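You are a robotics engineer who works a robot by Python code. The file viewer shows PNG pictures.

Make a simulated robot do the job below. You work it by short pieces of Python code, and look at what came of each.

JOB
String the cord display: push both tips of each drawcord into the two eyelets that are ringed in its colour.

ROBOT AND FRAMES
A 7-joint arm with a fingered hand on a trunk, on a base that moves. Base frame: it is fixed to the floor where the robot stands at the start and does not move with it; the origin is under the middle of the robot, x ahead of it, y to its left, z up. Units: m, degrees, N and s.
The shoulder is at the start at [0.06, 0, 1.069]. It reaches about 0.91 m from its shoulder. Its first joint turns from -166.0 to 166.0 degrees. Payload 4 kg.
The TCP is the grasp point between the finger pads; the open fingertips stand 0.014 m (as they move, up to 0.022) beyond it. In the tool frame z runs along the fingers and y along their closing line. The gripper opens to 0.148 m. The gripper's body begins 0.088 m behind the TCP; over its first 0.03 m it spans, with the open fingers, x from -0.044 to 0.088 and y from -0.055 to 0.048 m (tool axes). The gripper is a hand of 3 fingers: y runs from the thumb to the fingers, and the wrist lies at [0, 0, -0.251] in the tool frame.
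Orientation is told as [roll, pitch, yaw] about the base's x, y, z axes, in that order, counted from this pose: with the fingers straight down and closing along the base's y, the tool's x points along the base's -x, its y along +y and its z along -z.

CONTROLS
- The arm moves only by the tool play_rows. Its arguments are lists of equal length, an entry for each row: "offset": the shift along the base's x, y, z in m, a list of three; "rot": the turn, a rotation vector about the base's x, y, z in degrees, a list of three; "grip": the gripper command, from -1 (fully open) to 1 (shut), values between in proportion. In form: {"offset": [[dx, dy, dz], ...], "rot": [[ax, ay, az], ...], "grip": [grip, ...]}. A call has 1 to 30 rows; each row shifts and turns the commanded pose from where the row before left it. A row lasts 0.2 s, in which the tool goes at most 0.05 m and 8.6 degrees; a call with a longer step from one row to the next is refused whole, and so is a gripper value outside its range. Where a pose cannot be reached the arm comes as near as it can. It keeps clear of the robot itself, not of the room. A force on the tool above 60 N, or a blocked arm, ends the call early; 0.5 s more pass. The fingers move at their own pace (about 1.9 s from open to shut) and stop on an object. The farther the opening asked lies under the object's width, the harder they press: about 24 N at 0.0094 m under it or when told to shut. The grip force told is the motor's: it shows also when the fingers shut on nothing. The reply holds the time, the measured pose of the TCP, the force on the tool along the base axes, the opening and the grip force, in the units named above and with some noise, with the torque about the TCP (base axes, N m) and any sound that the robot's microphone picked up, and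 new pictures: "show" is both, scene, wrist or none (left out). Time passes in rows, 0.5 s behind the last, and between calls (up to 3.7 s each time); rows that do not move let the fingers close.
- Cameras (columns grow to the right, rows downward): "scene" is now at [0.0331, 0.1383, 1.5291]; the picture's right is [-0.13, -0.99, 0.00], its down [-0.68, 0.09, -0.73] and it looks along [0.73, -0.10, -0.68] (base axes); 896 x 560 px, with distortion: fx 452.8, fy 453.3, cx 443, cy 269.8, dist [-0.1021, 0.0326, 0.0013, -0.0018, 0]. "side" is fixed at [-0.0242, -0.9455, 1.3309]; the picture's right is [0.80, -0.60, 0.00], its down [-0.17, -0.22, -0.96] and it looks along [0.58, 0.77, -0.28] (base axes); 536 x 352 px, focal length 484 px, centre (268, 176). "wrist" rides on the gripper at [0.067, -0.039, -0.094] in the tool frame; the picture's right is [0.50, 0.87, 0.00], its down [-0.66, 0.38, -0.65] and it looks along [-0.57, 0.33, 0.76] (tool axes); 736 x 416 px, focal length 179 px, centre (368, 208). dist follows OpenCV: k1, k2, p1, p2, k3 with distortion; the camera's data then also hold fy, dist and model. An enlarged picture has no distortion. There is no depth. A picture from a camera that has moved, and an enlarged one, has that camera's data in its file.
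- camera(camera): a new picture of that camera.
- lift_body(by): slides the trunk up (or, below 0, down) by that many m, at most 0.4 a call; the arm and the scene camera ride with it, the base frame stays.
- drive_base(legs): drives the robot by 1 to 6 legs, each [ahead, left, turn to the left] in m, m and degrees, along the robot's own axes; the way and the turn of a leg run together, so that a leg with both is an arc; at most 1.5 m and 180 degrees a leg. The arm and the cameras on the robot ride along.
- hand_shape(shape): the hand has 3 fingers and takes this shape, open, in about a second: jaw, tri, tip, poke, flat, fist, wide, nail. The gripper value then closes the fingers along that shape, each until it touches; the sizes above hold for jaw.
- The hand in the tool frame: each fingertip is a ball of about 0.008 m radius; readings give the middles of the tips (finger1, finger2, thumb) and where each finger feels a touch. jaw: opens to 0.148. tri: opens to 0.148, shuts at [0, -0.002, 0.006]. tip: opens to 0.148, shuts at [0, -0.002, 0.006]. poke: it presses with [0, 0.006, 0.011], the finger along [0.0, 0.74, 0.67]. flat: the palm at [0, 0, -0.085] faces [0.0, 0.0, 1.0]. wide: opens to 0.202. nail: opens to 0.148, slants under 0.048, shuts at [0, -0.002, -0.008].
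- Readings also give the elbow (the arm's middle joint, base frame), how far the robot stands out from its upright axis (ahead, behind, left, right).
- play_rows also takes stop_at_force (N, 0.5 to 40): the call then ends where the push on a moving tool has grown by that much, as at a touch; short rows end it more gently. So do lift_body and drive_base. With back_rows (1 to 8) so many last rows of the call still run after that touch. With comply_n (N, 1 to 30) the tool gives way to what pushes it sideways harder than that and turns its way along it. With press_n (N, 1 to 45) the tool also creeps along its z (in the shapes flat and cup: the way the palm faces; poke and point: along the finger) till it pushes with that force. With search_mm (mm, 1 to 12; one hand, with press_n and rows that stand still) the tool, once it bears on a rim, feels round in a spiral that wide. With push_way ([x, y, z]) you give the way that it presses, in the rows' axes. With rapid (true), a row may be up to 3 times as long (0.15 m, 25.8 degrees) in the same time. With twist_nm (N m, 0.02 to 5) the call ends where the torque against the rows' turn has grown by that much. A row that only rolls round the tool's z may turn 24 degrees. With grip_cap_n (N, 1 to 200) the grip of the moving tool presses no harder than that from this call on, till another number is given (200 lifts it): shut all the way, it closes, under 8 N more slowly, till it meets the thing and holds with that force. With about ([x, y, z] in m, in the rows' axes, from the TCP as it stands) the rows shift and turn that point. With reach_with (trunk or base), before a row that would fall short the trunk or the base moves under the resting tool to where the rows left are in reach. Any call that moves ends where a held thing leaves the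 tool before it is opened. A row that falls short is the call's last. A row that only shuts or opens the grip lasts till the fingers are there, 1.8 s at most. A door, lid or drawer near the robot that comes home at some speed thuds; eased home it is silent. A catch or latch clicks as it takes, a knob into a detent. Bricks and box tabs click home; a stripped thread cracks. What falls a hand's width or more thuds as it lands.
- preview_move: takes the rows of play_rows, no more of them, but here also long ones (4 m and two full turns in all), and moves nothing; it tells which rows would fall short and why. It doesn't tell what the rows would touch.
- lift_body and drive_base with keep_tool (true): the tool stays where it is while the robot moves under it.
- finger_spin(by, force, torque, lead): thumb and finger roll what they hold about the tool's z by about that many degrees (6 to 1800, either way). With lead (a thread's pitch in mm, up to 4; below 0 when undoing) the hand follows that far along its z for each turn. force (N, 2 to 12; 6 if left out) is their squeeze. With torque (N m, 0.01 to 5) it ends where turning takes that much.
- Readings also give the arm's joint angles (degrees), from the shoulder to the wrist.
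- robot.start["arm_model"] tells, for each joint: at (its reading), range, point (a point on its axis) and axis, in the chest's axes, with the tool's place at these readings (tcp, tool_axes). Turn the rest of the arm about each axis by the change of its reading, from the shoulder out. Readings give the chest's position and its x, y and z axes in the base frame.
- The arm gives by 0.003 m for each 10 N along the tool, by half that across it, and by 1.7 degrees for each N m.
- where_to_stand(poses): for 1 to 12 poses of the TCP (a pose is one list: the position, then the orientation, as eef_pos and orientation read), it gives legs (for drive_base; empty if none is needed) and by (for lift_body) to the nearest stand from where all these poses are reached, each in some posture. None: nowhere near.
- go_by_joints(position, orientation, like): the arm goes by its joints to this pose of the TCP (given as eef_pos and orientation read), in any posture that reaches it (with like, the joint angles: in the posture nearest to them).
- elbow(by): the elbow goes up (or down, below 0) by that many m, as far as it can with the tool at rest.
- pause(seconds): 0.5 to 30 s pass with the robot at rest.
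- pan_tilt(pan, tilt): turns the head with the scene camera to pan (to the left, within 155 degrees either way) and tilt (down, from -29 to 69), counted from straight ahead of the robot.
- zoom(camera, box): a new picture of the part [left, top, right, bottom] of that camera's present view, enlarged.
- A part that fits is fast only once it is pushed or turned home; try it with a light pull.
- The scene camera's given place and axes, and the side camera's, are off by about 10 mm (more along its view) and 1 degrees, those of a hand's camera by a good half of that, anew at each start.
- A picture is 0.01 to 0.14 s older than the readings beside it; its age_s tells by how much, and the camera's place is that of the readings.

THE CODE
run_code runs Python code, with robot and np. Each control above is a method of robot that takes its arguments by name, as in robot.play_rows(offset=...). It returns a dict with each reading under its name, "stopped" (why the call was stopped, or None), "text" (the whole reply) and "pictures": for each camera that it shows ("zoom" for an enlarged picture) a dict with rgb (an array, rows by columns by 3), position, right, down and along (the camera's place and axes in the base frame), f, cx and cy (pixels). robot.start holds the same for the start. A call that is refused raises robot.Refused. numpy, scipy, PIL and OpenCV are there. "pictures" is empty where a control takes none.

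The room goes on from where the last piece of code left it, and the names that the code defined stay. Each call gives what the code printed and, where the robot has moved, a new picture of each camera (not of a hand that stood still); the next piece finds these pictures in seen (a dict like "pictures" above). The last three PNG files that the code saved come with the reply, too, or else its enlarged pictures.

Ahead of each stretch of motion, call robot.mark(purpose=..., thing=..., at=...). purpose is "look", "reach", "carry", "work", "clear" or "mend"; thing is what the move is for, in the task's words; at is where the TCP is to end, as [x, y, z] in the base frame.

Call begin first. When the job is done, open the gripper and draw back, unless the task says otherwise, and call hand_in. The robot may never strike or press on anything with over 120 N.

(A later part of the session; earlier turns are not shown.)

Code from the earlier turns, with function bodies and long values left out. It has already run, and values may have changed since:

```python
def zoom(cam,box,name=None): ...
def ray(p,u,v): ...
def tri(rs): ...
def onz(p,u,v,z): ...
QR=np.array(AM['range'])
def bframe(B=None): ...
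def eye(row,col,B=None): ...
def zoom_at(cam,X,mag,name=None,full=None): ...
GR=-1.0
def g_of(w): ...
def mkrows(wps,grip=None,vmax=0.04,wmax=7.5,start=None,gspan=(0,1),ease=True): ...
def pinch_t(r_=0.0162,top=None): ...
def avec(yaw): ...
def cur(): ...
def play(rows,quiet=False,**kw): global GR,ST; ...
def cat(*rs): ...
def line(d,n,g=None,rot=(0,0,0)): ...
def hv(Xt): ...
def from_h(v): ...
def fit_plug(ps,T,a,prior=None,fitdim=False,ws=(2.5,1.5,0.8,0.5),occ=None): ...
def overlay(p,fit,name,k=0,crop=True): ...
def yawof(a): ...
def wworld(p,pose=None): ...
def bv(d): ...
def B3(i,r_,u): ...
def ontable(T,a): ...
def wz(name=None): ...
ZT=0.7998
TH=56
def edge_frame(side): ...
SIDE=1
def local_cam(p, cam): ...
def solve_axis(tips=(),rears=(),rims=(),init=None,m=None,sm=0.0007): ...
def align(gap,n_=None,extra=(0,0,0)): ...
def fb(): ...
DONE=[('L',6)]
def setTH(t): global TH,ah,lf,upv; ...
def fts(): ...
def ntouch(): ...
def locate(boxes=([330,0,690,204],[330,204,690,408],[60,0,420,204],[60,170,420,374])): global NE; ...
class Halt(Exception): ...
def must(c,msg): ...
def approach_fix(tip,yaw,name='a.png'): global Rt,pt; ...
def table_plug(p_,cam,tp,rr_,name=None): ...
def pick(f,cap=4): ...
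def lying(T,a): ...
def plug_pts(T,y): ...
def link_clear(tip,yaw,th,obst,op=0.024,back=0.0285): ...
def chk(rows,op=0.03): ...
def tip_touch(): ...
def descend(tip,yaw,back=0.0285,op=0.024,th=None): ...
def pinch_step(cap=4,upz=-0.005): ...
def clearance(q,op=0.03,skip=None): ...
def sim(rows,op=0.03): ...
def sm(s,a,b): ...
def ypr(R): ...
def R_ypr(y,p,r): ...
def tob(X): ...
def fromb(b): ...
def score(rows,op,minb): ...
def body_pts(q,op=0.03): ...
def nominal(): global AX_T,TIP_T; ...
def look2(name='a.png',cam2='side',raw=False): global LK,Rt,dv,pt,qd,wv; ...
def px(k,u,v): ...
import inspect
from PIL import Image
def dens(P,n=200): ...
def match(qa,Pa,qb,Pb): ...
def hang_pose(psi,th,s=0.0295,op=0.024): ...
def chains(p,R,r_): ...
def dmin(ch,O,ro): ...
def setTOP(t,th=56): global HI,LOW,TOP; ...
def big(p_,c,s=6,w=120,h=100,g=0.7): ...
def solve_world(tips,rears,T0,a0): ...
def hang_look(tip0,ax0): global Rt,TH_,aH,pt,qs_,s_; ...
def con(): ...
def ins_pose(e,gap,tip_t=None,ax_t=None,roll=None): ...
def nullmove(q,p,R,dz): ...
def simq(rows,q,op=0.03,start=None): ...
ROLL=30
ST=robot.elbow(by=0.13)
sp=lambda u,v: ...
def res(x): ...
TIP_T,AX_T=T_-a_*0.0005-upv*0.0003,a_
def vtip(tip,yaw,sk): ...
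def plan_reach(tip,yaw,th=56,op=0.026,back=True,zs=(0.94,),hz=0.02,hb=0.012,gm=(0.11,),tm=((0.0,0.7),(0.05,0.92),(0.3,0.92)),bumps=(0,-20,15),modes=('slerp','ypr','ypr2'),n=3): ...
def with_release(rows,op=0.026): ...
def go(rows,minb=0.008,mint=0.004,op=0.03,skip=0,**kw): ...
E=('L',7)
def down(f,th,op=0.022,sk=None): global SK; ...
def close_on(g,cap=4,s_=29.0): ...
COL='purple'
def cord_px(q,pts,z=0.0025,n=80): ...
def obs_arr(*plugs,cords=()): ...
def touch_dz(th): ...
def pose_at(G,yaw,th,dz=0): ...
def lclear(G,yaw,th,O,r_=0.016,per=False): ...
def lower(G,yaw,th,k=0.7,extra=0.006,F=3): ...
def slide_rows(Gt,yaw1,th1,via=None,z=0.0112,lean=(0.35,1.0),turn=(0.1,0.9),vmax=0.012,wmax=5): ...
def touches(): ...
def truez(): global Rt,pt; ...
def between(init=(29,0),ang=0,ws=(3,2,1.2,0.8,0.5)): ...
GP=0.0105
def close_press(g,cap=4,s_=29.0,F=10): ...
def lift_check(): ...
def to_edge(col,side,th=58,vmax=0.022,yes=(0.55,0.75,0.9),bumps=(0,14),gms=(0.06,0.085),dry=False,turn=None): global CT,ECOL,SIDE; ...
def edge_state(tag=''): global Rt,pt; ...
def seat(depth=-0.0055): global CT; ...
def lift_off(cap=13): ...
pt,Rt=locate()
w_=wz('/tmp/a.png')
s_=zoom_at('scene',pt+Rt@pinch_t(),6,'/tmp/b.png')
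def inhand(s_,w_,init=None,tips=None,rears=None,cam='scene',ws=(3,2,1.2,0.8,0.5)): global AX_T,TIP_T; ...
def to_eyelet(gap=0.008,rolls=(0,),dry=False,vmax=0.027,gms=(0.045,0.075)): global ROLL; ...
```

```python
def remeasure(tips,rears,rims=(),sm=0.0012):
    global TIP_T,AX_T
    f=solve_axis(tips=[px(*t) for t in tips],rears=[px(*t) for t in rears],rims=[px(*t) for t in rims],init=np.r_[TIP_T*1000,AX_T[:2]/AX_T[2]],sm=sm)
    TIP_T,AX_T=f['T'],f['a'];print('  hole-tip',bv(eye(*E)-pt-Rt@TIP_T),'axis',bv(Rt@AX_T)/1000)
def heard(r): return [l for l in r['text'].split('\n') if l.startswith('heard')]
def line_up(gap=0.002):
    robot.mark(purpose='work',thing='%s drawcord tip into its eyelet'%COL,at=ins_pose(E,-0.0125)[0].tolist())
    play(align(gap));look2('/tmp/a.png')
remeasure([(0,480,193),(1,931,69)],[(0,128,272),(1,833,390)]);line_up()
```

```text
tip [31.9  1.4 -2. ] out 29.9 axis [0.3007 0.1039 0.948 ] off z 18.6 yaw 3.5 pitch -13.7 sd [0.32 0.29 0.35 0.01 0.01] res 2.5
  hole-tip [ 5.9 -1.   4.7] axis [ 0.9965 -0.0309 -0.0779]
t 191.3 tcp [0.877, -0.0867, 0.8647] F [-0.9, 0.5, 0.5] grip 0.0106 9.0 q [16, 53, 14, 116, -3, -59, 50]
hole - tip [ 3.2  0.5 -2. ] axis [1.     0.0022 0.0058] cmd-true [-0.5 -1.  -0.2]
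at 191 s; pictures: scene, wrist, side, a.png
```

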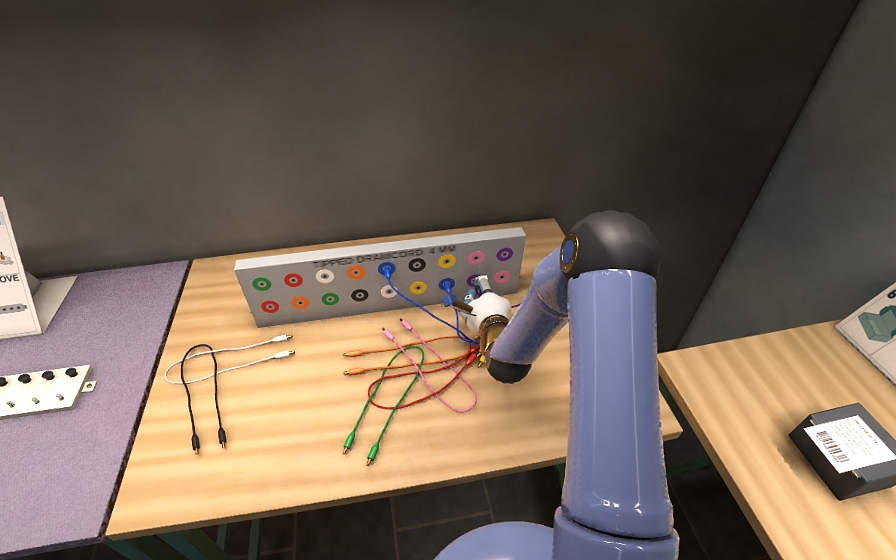

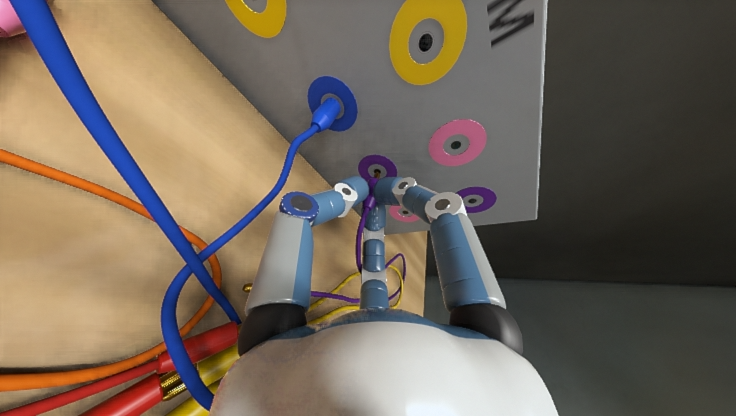

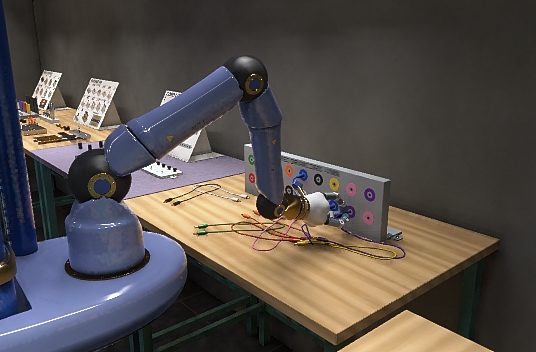

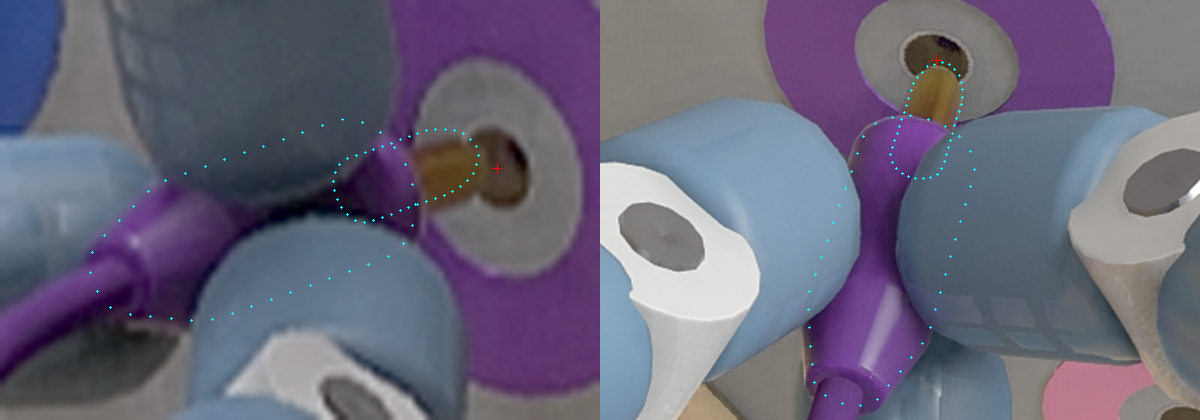

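```python
def push(extra=3.5,F=13):
    d=bv(eye(*E)-pt-Rt@TIP_T);L=d[0]+12.4+extra-1
    r=play(cat(line(B3(1,d[1],d[2]),1),line(B3(L,0,0),int(np.ceil(L/2.7)))),stop_at_force=F);con();print('  force',fb(),heard(r));look2('/tmp/a.png');return bool(heard(r))
remeasure([(0,480,170),(1,942,68)],[(0,120,275),(1,843,388)]);ok=push()
```

```text
tip [32.1  1.4 -2.4] out 30.1 axis [0.2993 0.1019 0.9487] off z 18.4 yaw 3.5 pitch -13.9 sd [0.32 0.29 0.35 0.01 0.01] res 1.8
  hole-tip [ 3.   0.5 -1.6] axis [1.     0.0011 0.0035]
t 193.4 tcp [0.8931, -0.0843, 0.8636] F [-7.3, -1.1, 1.5] grip 0.0109 12.8 q [15, 54, 14, 112, -2, -57, 49] heard: snap
  centres [[6.9, -0.1, 16.3], [1.4, -11.2, 3.2], [0.7, 9.9, 2.0]] contacts [[6.9, 0.4, 10.5], [2.6, -5.1, 3.9], [0.7, 5.5, 4.0]]
  force [-7.4  0.7  1.5] ['heard: snap']
hole - tip [-13.4   1.1   0.2] axis [1.     0.0018 0.0046] cmd-true [2.1 0.1 0. ]
at 193 s; pictures: scene, wrist, side, a.png
```

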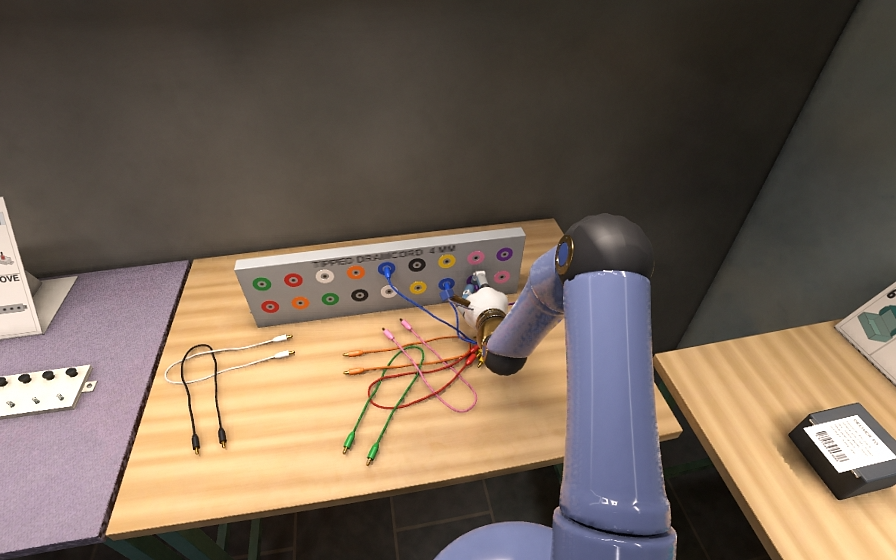

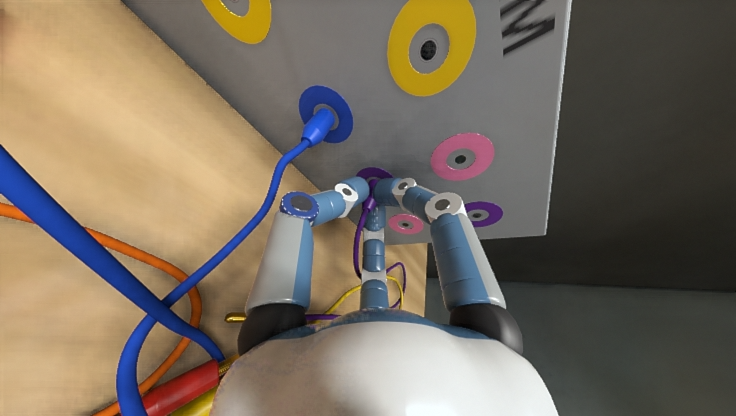

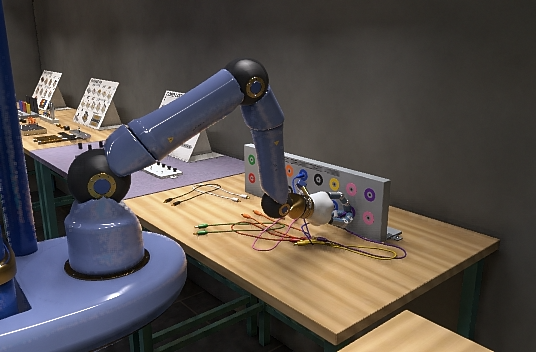

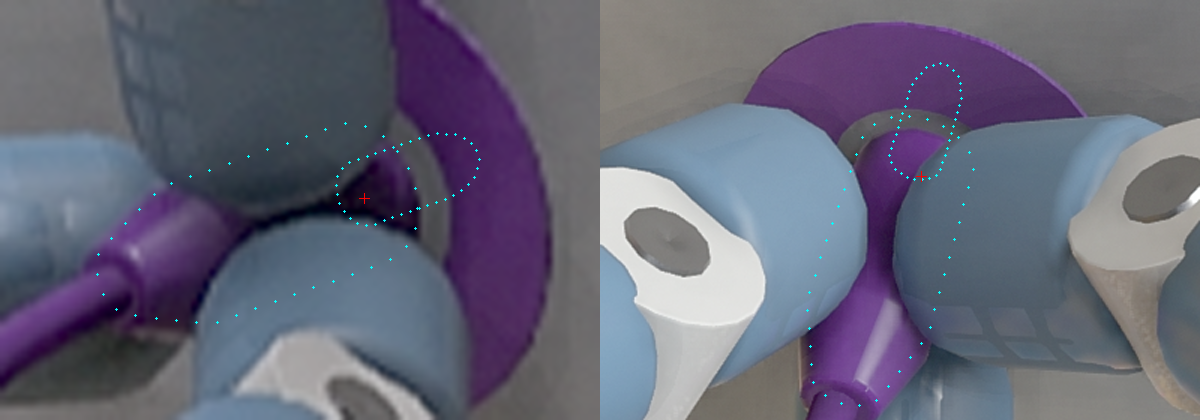

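```python
def pull(d=6.0):
    global pt,Rt
    r=play(cat(line(B3(-d,0,0),2),line([0,0,0],1)));F=np.array(ST['wrist_force'])@bframe()[0];pt,Rt=locate();h=bv(eye(*E)-pt-Rt@TIP_T);print('  pull %.1f N, hole-tip'%F,h)
    must(h[0]<-10.3,'came out');DONE.append(E);print(len(DONE),'done')
pull();d50=zoom_at('side',[0.80,-0.15,0.81],4,'/tmp/a.png');s50=zoom_at('scene',[0.78,-0.12,0.8],4,'/tmp/b.png');w50=zoom('wrist',[90,230,420,416],'/tmp/c.png')
```

```text
t 194.4 tcp [0.8909, -0.0858, 0.864] F [2.8, -0.4, 2.0] grip 0.0103 12.7 q [15, 54, 14, 113, -2, -58, 49]
  pull 2.8 N, hole-tip [-12.2   1.1   0.2]
3 done
at 194 s; pictures: scene, wrist, side, a.png, b.png, c.png
```

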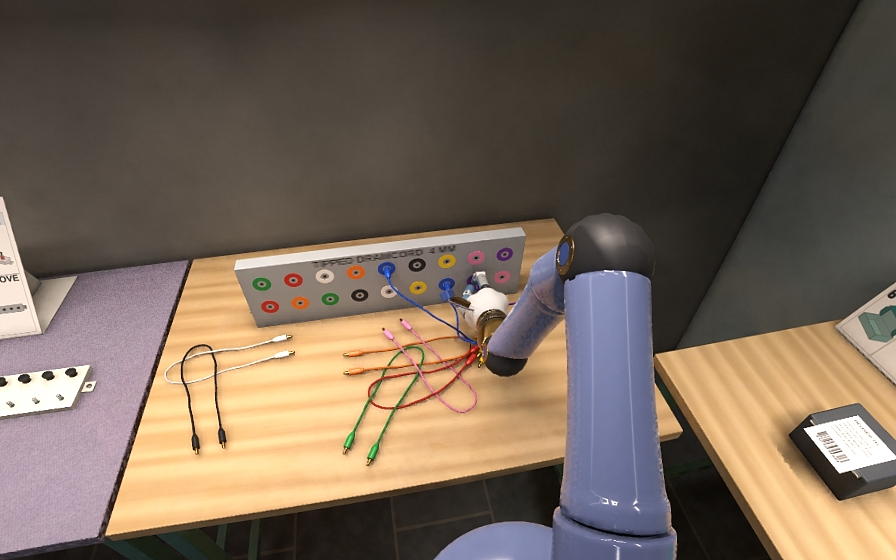

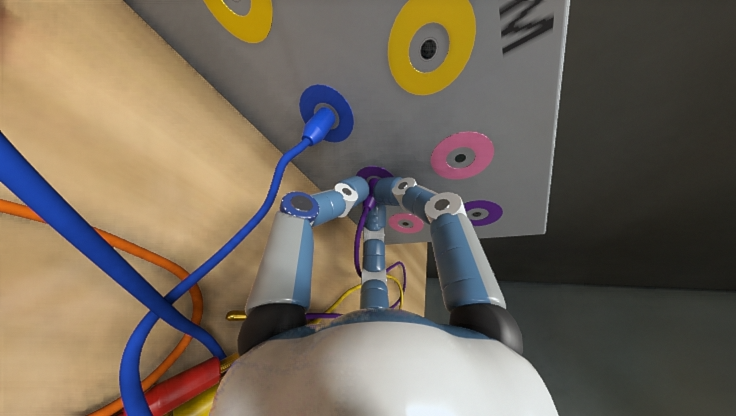

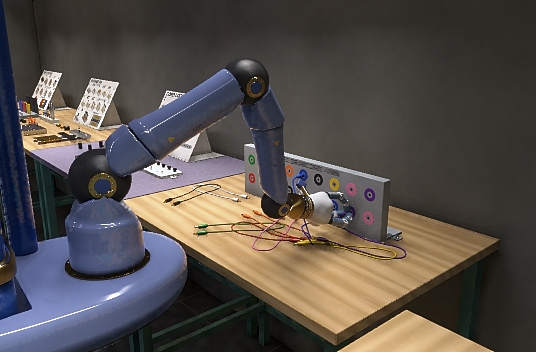

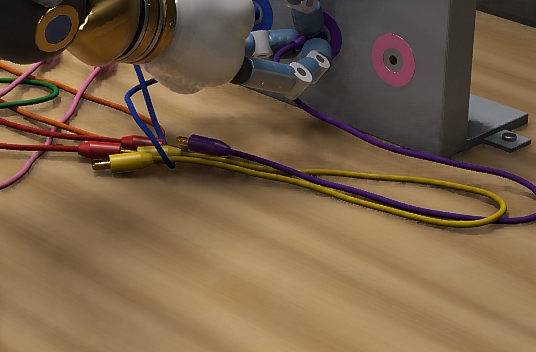

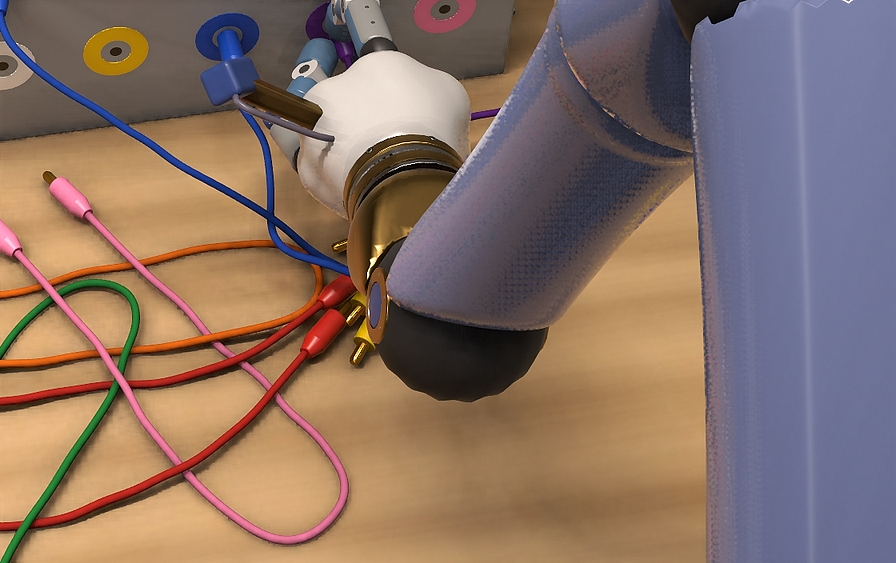

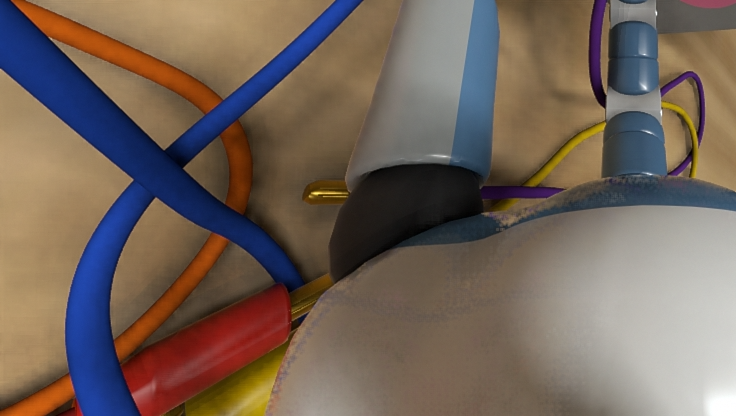

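```python
COL='purple';qd=local_cam(d50,'side');qs=local_cam(s50,'scene');qw=wworld(w50,(pt,Rt))
X,e=tri([ray(qs,333,248),ray(qw,304,197),ray(qd,176,140)]);print(X,e)
f=fit_plug([qd],np.r_[X[:2],ZT+0.0055],avec(107),prior=lambda T,a:ontable(T,a)+list((T-X)[:2]/0.0004),ws=(2,1.2,0.7));P1=(f['T'],yawof(f['a']));print(P1,f['n'],f['inl'])
C_ya=cord_px(qd,[(180,153),(210,157),(250,165),(290,172)]);G1=P1[0]-0.029*avec(P1[1]);print('yellow lateral',np.linalg.norm(C_ya[:,:2]-G1[:2],axis=1).min())
def plan_pick(G,yaw,th,op,hz=0.010,**kw):
    setTH(th);tip=np.r_[G[:2],ZT+0.0055]+0.0285*avec(yaw)
    rows,pg=plan_reach(tip,yaw,th=th,op=op,hz=hz+0.0028,hb=0.0,**kw);return rows,pg
rows,pg=plan_pick(G1-0.004*avec(P1[1]+90),P1[1],37,0.022,zs=(0.90,),gm=(0.11,))
Image.fromarray(overlay(qd,f,None)[::2,::2]).save('/tmp/a.png')
```

```text
[ 0.8001 -0.0653  0.8049] [np.float64(0.0008563392234439702), np.float64(0.0003488745995446635), np.float64(0.000577657723706685)]
(array([ 0.8   , -0.0652,  0.8049]), 110.39910618572318) 134 77
yellow lateral 0.008858738530934454
  plan 50.9 ('ypr', 0.9, 0.11, 0.05, 0.92, 15) [  13.   72.   -5.   44. -146.  -89.  106.] 18 59.0 [0.031 0.01 ]
  plan 49.9 ('ypr', 0.9, 0.11, 0.0, 0.7, 15) [  14.   72.   -4.   44. -147.  -88.  106.] 19 58.0 [0.031 0.01 ]
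  plan 47.3 ('ypr', 0.9, 0.11, 0.3, 0.92, 15) [  13.   72.   -5.   44. -146.  -89.  106.] 20 58.0 [0.031 0.01 ]
at 194 s; pictures: a.png
```

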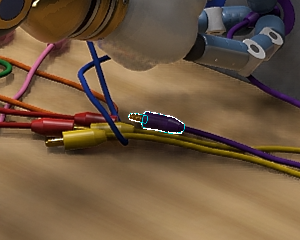

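```python
def reach(G,yaw,th,op,hz=0.012,release=True,**kw):
    rows,pg=plan_pick(G,yaw,th,op,hz=hz,back=release,n=1,**kw)
    robot.mark(purpose='reach',thing=COL+' drawcord tip',at=pg.tolist())
    go(with_release(rows,op) if release else rows,minb=0.004,op=op,skip=1 if release else 0,grip_cap_n=4);truez()
def plug_world(g): return pt+Rt@g['T'],yawof(Rt@g['a'])
def between_w(tip,yaw,ws=(3,2,1.2,0.8,0.5)):
    h=hv(Rt.T@(np.r_[tip[:2],ZT+0.0056]-pt));return between(h[:2],(yaw-ypr(Rt)[0]+180)%360-180,ws)
reach(G1-0.004*avec(P1[1]+90),106,37,0.022,hz=0.015,zs=(0.90,),gm=(0.11,));E=('U',8)
g=between_w(*P1);w51=zoom('wrist',[270,110,454,214],'/tmp/b.png');s51=zoom_at('scene',G1,6,'/tmp/c.png')
```

```text
plan 52.6 ('ypr', 0.9, 0.11, 0.05, 0.92, 15) [  14.   69.   -5.   50. -145.  -85.  108.] 18 58.0 [0.039 0.015]
  rows 19 clear board 0.005 table 0.015 ik True min|q6| 58 end [14, 69, -5, 50, -145, -85, 108]
t 198.7 tcp [0.8133, -0.0888, 0.834] F [-0.1, -0.5, 1.0] grip 0.0223 0.1 q [12, 69, -8, 50, -142, -85, 107]
  true z of tips [41.1, 25.0, 25.5] contacts [] cmd-true [-0.7  1.3  0.2]
tip [ 30.    5.8 -20. ] at 27 [  3.1   4.4 -20. ] yaw 3.0 pitch -0.0 58 54
at 199 s; pictures: scene, wrist, side, a.png, b.png, c.png
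```

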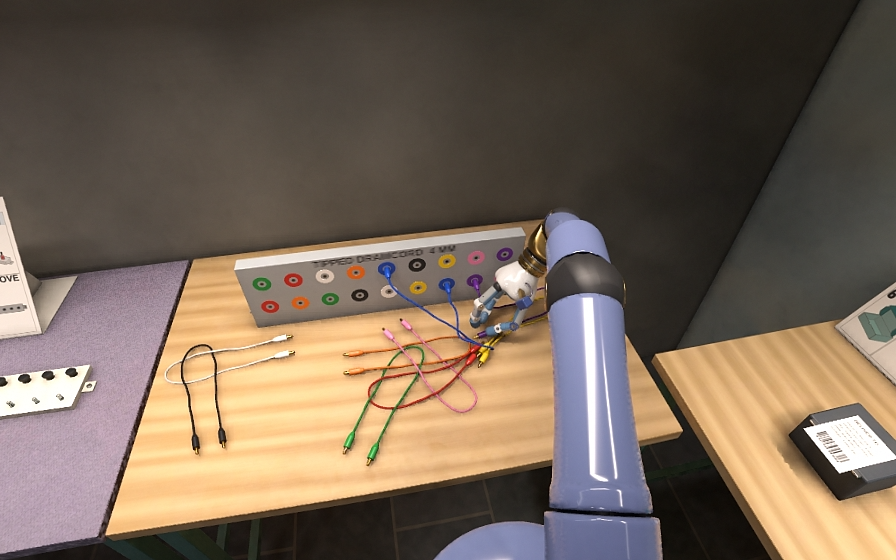

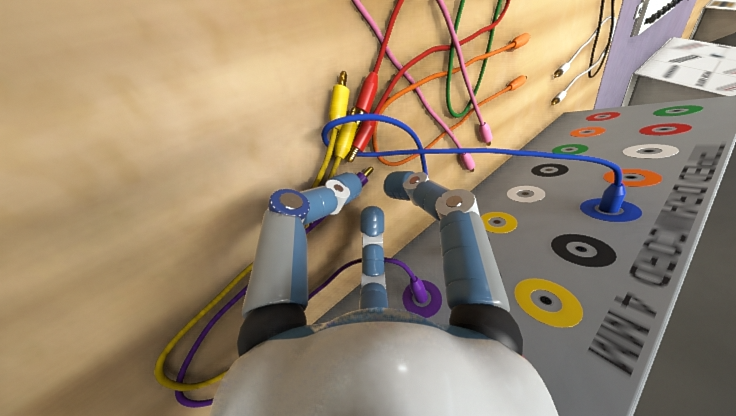

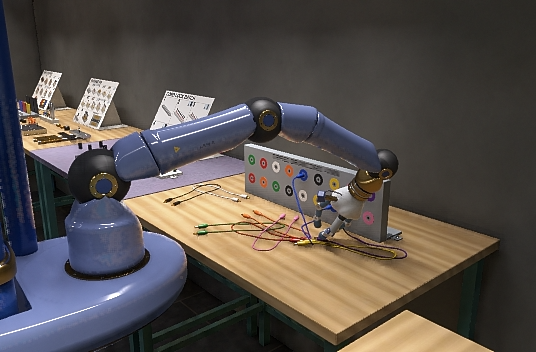

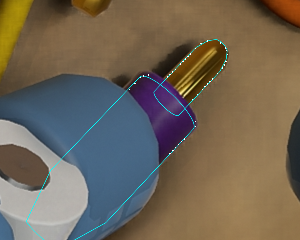

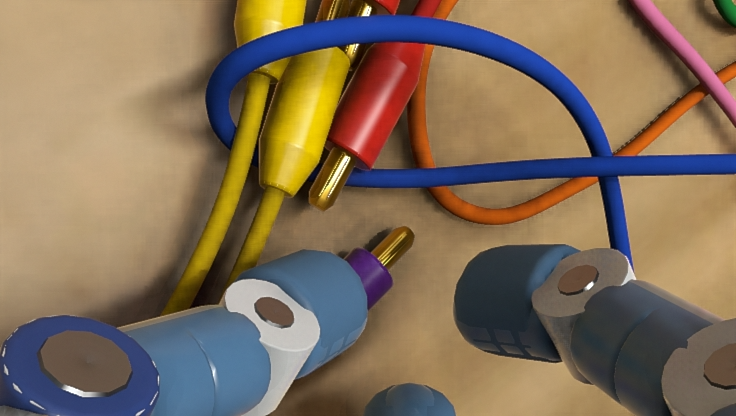

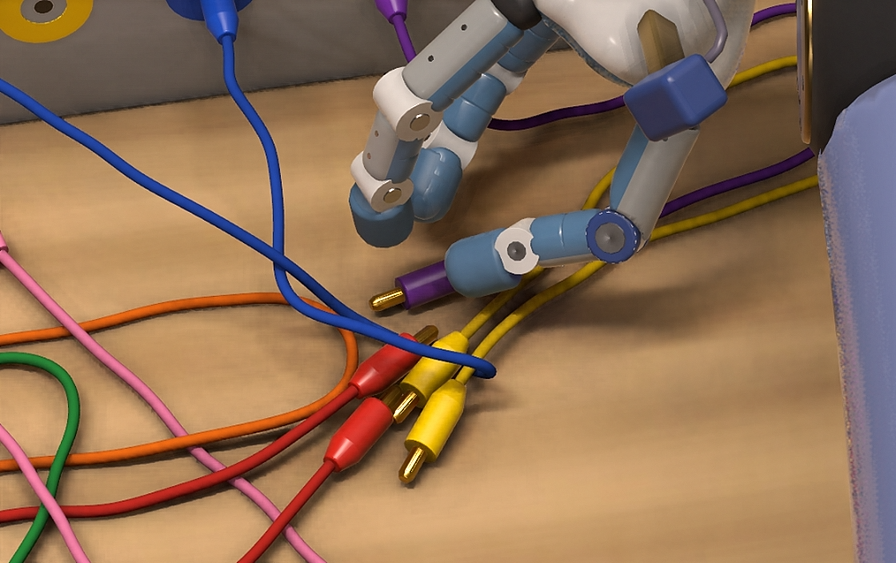

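```python
qs=local_cam(s51,'scene');qw=wworld(w51,(pt,Rt))
M=match(qw,[(275,195),(255,240),(232,280)],qs,[(455,348),(463,338),(490,310),(520,285),(545,265)])
for m_ in M:X=fromb(m_[:3]);print(hv(Rt.T@(X-pt)),'z %.1f'%((X[2]-ZT)*1000),m_[3])
for uv in[(490,310),(520,285),(545,265),(590,200)]:print(hv(Rt.T@(onz(qs,*uv,ZT+0.004)-pt)))
con();Image.new('RGB',(8,8)).save('/tmp/a.png')
```

```text
[  8.9  33.  -16.7] z 8.9 0.0002146969621331814
[  0.6  28.4 -18. ] z 7.6 8.165629768356168e-07
[-10.   30.3  -5. ] z 20.7 6.498839694831092e-07
[ -7.5  22.6 -21.6]
[-22.4  16.8 -21.6]
[-34.8  12.2 -21.7]
[-64.4  -8.4 -21.7]
  centres [[21.3, 0.2, 15.6], [-0.5, -16.1, -0.5], [-1.1, 15.5, -0.1]] contacts []
at 199 s; pictures: a.png
```

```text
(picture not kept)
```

```python
def tipz(): return min((pt+Rt@np.array(ST['fingertips'][k]))[2] for k in LOW)*1000-ZT*1000
def H3(a,l,u): y=ypr(cur()[1])[0];return (a*avec(y)+l*avec(y+90)+[0,0,u])/1000
z0=tipz()-10.8
r=play(cat(line(H3(1,0.6,-(z0-7)),2),line(H3(0,0,-7),3),line(H3(0,-7,0),2)));con();truez();g=between((30,4),10,ws=(4,3,2,1.2,0.8,0.5))
```

```text
t 200.9 tcp [0.8204, -0.0844, 0.8216] F [0.0, 0.6, 1.1] grip 0.0215 0.0 q [13, 71, -6, 47, -143, -85, 108]
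  centres [[21.3, 0.2, 15.6], [0.7, -16.7, -2.1], [-1.1, 15.5, -0.1]] contacts []
  true z of tips [27.6, 10.0, 12.1] contacts [] cmd-true [-1.3  0.2 -0.6]
tip [27.5 -1.7 -6.6] at 27 [ 0.6  1.1 -6.6] yaw -5.9 pitch -0.0 96 89
at 201 s; pictures: scene, wrist, side, a.png
```

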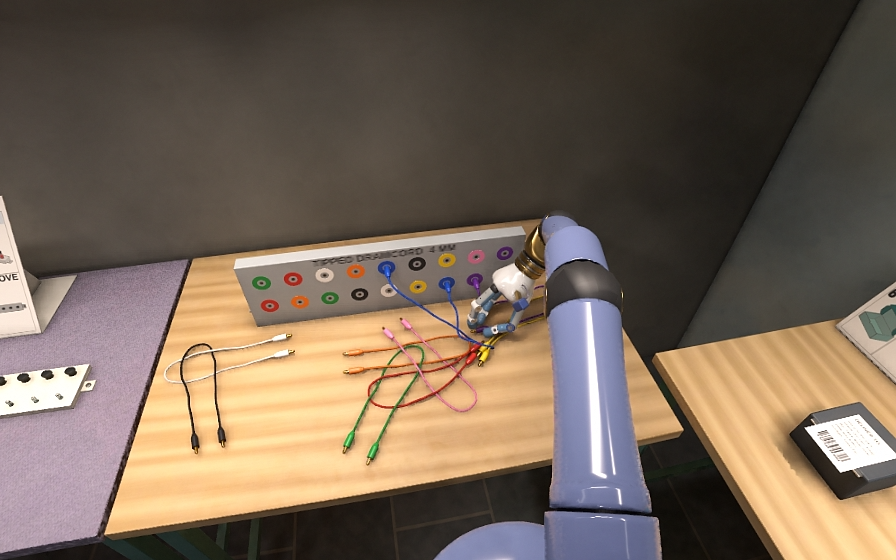

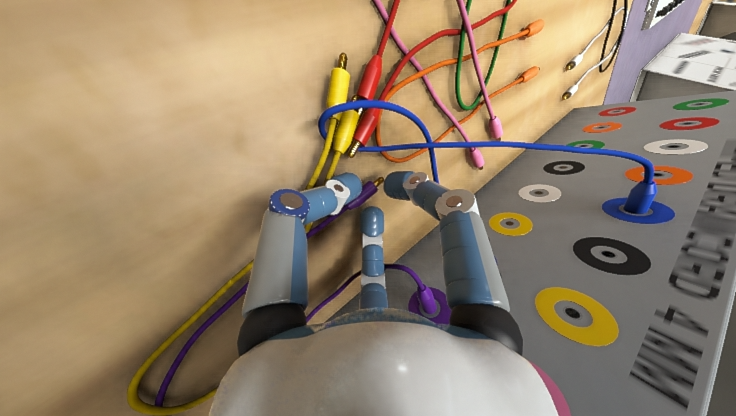

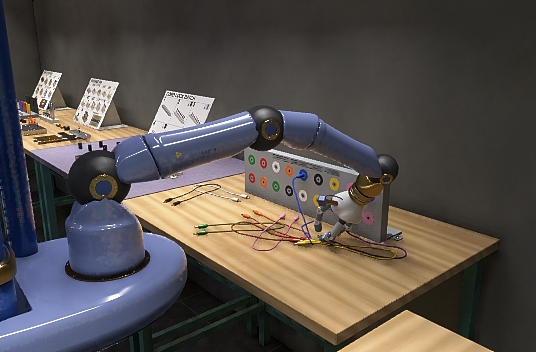

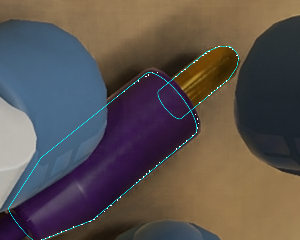

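```python
def tipz():
    r_=0.008+(1-GR)/2*0.148/2;nom=(pt+Rt@pinch_t())[2]+(0.0162-r_)/2*np.sin(np.radians(TH))
    return ((np.mean([(pt+Rt@np.array(ST['fingertips'][k]))[2] for k in LOW])+nom)/2-ZT)*1000
def close_press(g,cap=4,s_=28.0,F=10):
    P=hv(g['T']-g['a']*s_/1000);must(abs(P[0])<7 and abs(P[1])<7 and g['n']>35,'plug off');z0=tipz()-9.8
    d=H3(P[0]-0.3,P[1]*0.9,0)
    pre=[line(d+[0,0,-(z0-6)/1000],max(1,int(np.ceil((z0-6)/5)))),line([0,0,-0.006],2)] if z0>7 else [line(d+[0,0,-z0/1000],1 if z0<3 else 2)]
    play(cat(*pre,line([0,0,-0.0017],1,g_of(0.017)),line([0,0,-0.0015],1,g_of(0.017)),line([0,0,-0.001],1,g_of(GP))),grip_cap_n=cap)
    play(line([0,0,0],4),press_n=F,push_way=[0,0,-1]);con();truez()
    z=[(pt+Rt@np.array(ST['fingertips'][k]))[2]-ZT for k in LOW];must(max(z)<0.0114 and ntouch()>=2,'not down')
close_press(g);lift_check();w_=wz('/tmp/a.png')
```

```text
t 202.3 tcp [0.8181, -0.0868, 0.817] F [0.3, -1.4, 5.3] grip 0.0163 3.7 q [13, 72, -6, 47, -143, -85, 108]
t 203.3 tcp [0.8182, -0.0866, 0.8166] F [-0.6, -1.0, 8.6] grip 0.0167 4.7 q [13, 72, -6, 47, -143, -85, 108]
cmd [ 0.8185 -0.0863  0.8136]
  centres [[13.8, 1.1, 12.0], [0.8, -12.8, 1.6], [0.4, 11.5, 3.1]] contacts [[18.1, -3.7, 4.7], [2.0, -7.2, 0.6], [1.1, 6.3, -2.4]]
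  true z of tips [19.9, 9.4, 10.9] contacts [12.5, 8.5, 5.4] cmd-true [-0.   1.5 -3.5]
t 204.6 tcp [0.8199, -0.0876, 0.8321] F [0.0, -0.9, -1.0] grip 0.0153 3.0 q [13, 70, -7, 47, -143, -86, 108]
  centres [[12.5, 1.2, 13.4], [0.8, -12.8, 1.6], [0.7, 12.1, 1.4]] contacts [[1.3, -6.1, 0.5], [-0.8, 4.9, 0.0]]
at 205 s; pictures: scene, wrist, side, a.png
```

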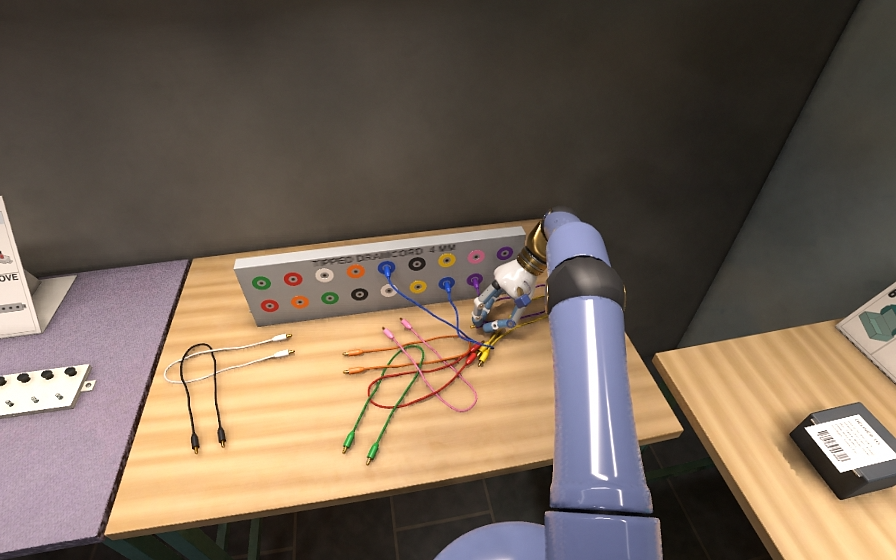

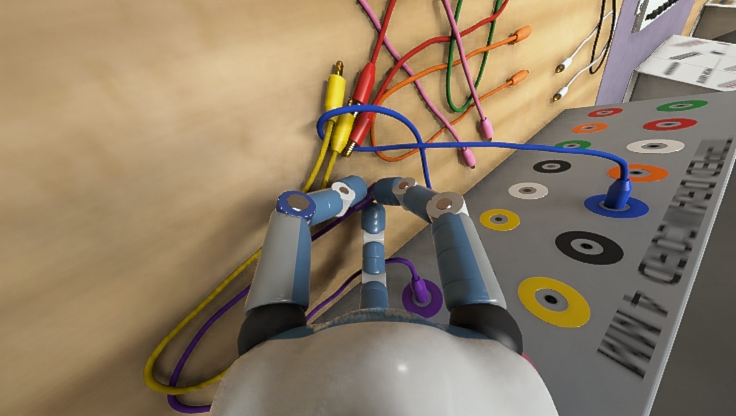

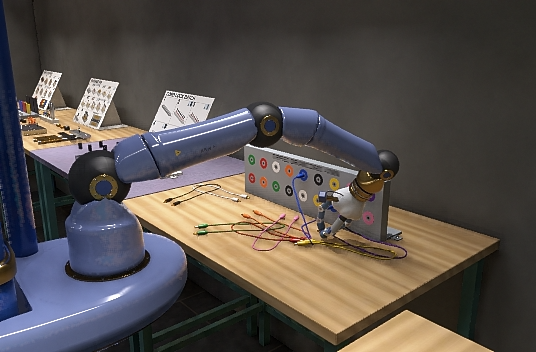

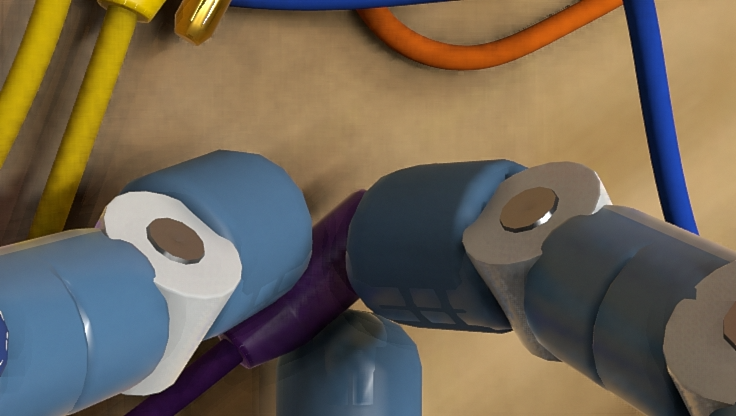

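```python
to_edge(8,1);seat();w_=wz('/tmp/a.png')
```

```text
plan 56.9 (0.55, 0, 0.06)
  rows 13 clear board 0.009 table 0.026 ik True min|q6| 87 end [30, 71, 8, 36, -122, -88, 86]
t 206.8 tcp [0.8247, -0.1284, 0.9691] F [-0.4, -1.7, -0.1] grip 0.0128 2.9 q [28, 59, 3, 58, -127, -90, 97] heard: thud stopped in row 10: the held thing left the tool; the commanded pose is now the measured one
cmd [ 0.8245 -0.1279  0.9704]
Traceback (most recent call last):
  File "code167", line 1, in <module>
    to_edge(8,1);seat();w_=wz('/tmp/a.png')
    ~~~~~~~^^^^^
  File "code154", line 21, in to_edge
    go(best[1],minb=0.002,mint=-0.004,op=0.012);con();must(ntouch()>=2,'lost')
    ~~^^^^^^^^^^^^^^^^^^^^^^^^^^^^^^^^^^^^^^^^^
  File "code135", line 10, in go
    r=play(rows,**kw);must(not r['stopped'],'stopped');return r
                      ~~~~^^^^^^^^^^^^^^^^^^^^^^^^^^^^
  File "code76", line 35, in must
    if not c: raise Halt(msg)
              ^^^^^^^^^^^^^^^
Halt: stopped
at 207 s; pictures: scene, wrist, side
```

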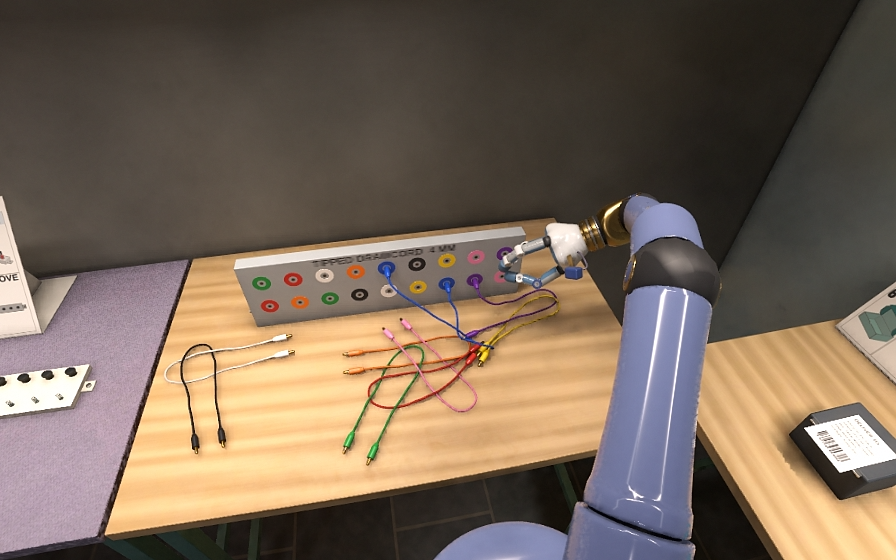

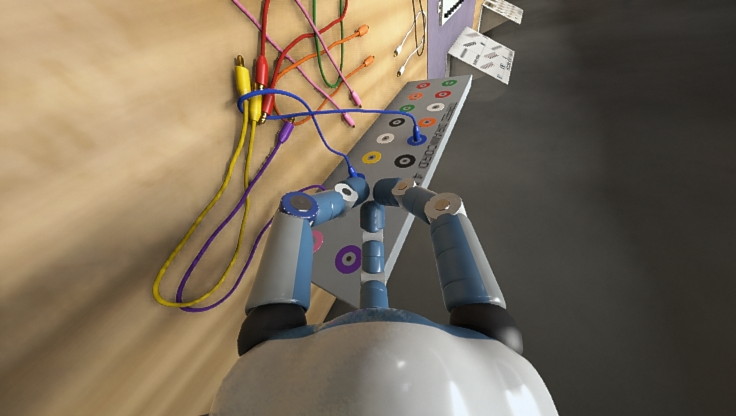

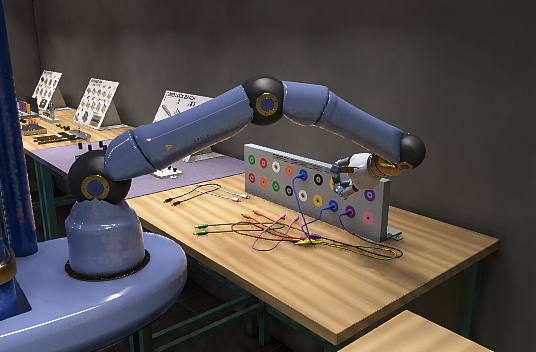

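```python
con();s52=zoom_at('scene',[0.80,-0.08,0.8],6,'/tmp/a.png');pt,Rt=locate();w52=zoom('wrist',[215,60,399,164],'/tmp/b.png');d52=zoom_at('side',[0.80,-0.08,0.81],6,'/tmp/c.png')
```

```text
centres [[7.8, 0.5, 15.2], [-0.6, -10.3, 3.0], [0.7, 10.6, 2.2]] contacts []
at 207 s; pictures: a.png, b.png, c.png
```

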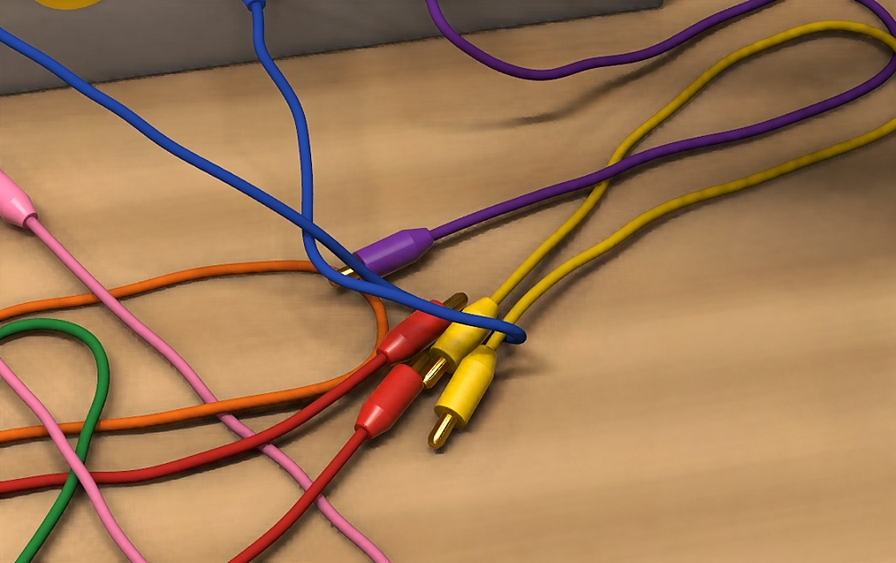

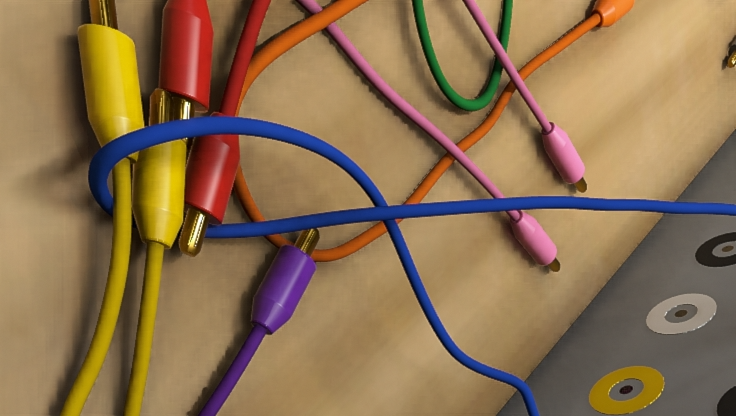

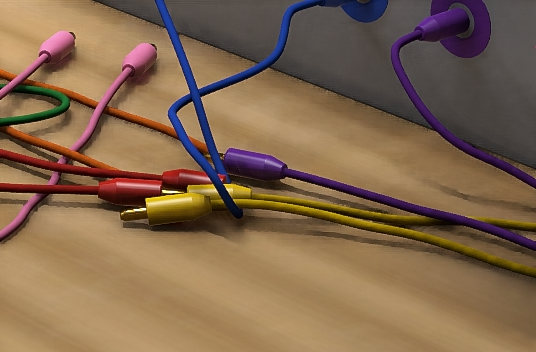

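```python
s53=zoom_at('scene',[0.72,0.11,0.8],3.2,'/tmp/a.png')
```

```text
at 207 s; pictures: a.png
```

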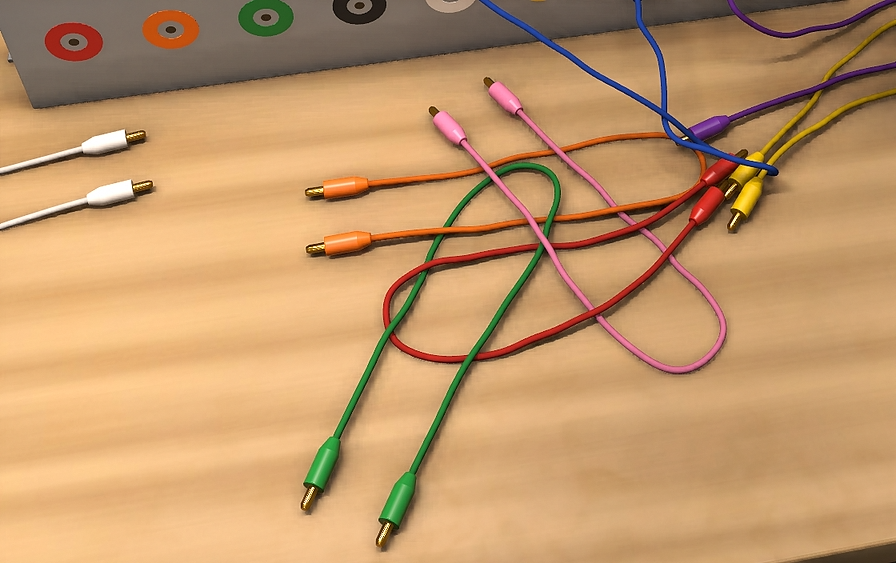

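```python
src=inspect.getsource(plan_reach).replace("p1=p+B3(-22,0,6) if back else p+[0,0,0.02];","p1=p+B3(-22,0,6) if back else p;").replace("w=[(p1,R)]","w=[(p1,R)] if back else []")
def define(src,_n=[0]):
    import linecache
    _n[0]+=1;fn='<def%d>'%_n[0];linecache.cache[fn]=(len(src),None,src.splitlines(True),fn);exec(compile(src,fn,'exec'),globals())
define(src)
COL='orange';E=('L',1);Oa=table_plug(s53,'scene',(306,192),(369,183));Ob=table_plug(s53,'scene',(306,250),(371,239))
G=Oa[0]-0.029*avec(Oa[1]);rows,pg=plan_pick(G,Oa[1],8,0.019,hz=0.018,back=False,zs=(0.96,),gm=(0.12,));o,Q=sim(rows,0.019);print(Q[::3].round().astype(int))
Image.new('RGB',(8,8)).save('/tmp/a.png')
```

```text
orange [0.7885 0.2016 0.8054] yaw 93.7 (click 93.3, len 40.0) 101 65
orange [0.7444 0.1992 0.8053] yaw 96.4 (click 94.7, len 39.8) 132 95
  plan 41.5 ('ypr', 0.96, 0.12, 0.3, 0.92, 15) [ -28.   55.  -13.   69. -157.  -56.  155.] 15 55.0 [0.055 0.019]
  plan 41.1 ('ypr', 0.96, 0.12, 0.05, 0.92, 15) [ -28.   55.  -13.   69. -158.  -56.  155.] 13 56.0 [0.055 0.019]
  plan 40.9 ('slerp', 0.96, 0.12, 0.05, 0.92, 0) [ -28.   55.  -12.   69. -159.  -55.  156.] 12 55.0 [0.055 0.019]
[[  28   59    3   58 -127  -90   97]
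 [  23   47    5   82 -124  -78   91]
 [  12   42    7   90 -121  -66   98]
 [  -8   38    1   85 -135  -56  124]
 [ -26   45  -11   73 -155  -59  151]
 [ -28   55  -13   69 -157  -56  155]]
at 207 s; pictures: a.png
```

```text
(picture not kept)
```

```python
robot.mark(purpose='reach',thing='orange drawcord tip',at=pg.tolist())
go(rows,minb=0.01,op=0.019,grip_cap_n=4);truez();con();g=between_w(*Oa);w_=wz('/tmp/b.png');d_=zoom_at('side',G,6,'/tmp/c.png')
```

```text
rows 15 clear board 0.055 table 0.019 ik True min|q6| 55 end [-28, 55, -13, 69, -157, -56, 155]
t 210.6 tcp [0.789, 0.1776, 0.8351] F [1.3, -0.3, -0.3] grip 0.0196 0.1 q [-40, 59, -35, 70, -137, -61, 144]
  true z of tips [33.8, 30.5, 29.6] contacts [] cmd-true [ 1.   1.6 -0.9]
  centres [[25.8, -0.4, 4.1], [-1.0, -14.5, 0.8], [-0.4, 14.7, -0.1]] contacts []
tip [ 30.4  -1.1 -24.1] at 27 [  3.4  -0.8 -24.1] yaw -0.7 pitch -0.0 110 105
at 211 s; pictures: scene, wrist, side, a.png, b.png, c.png
```

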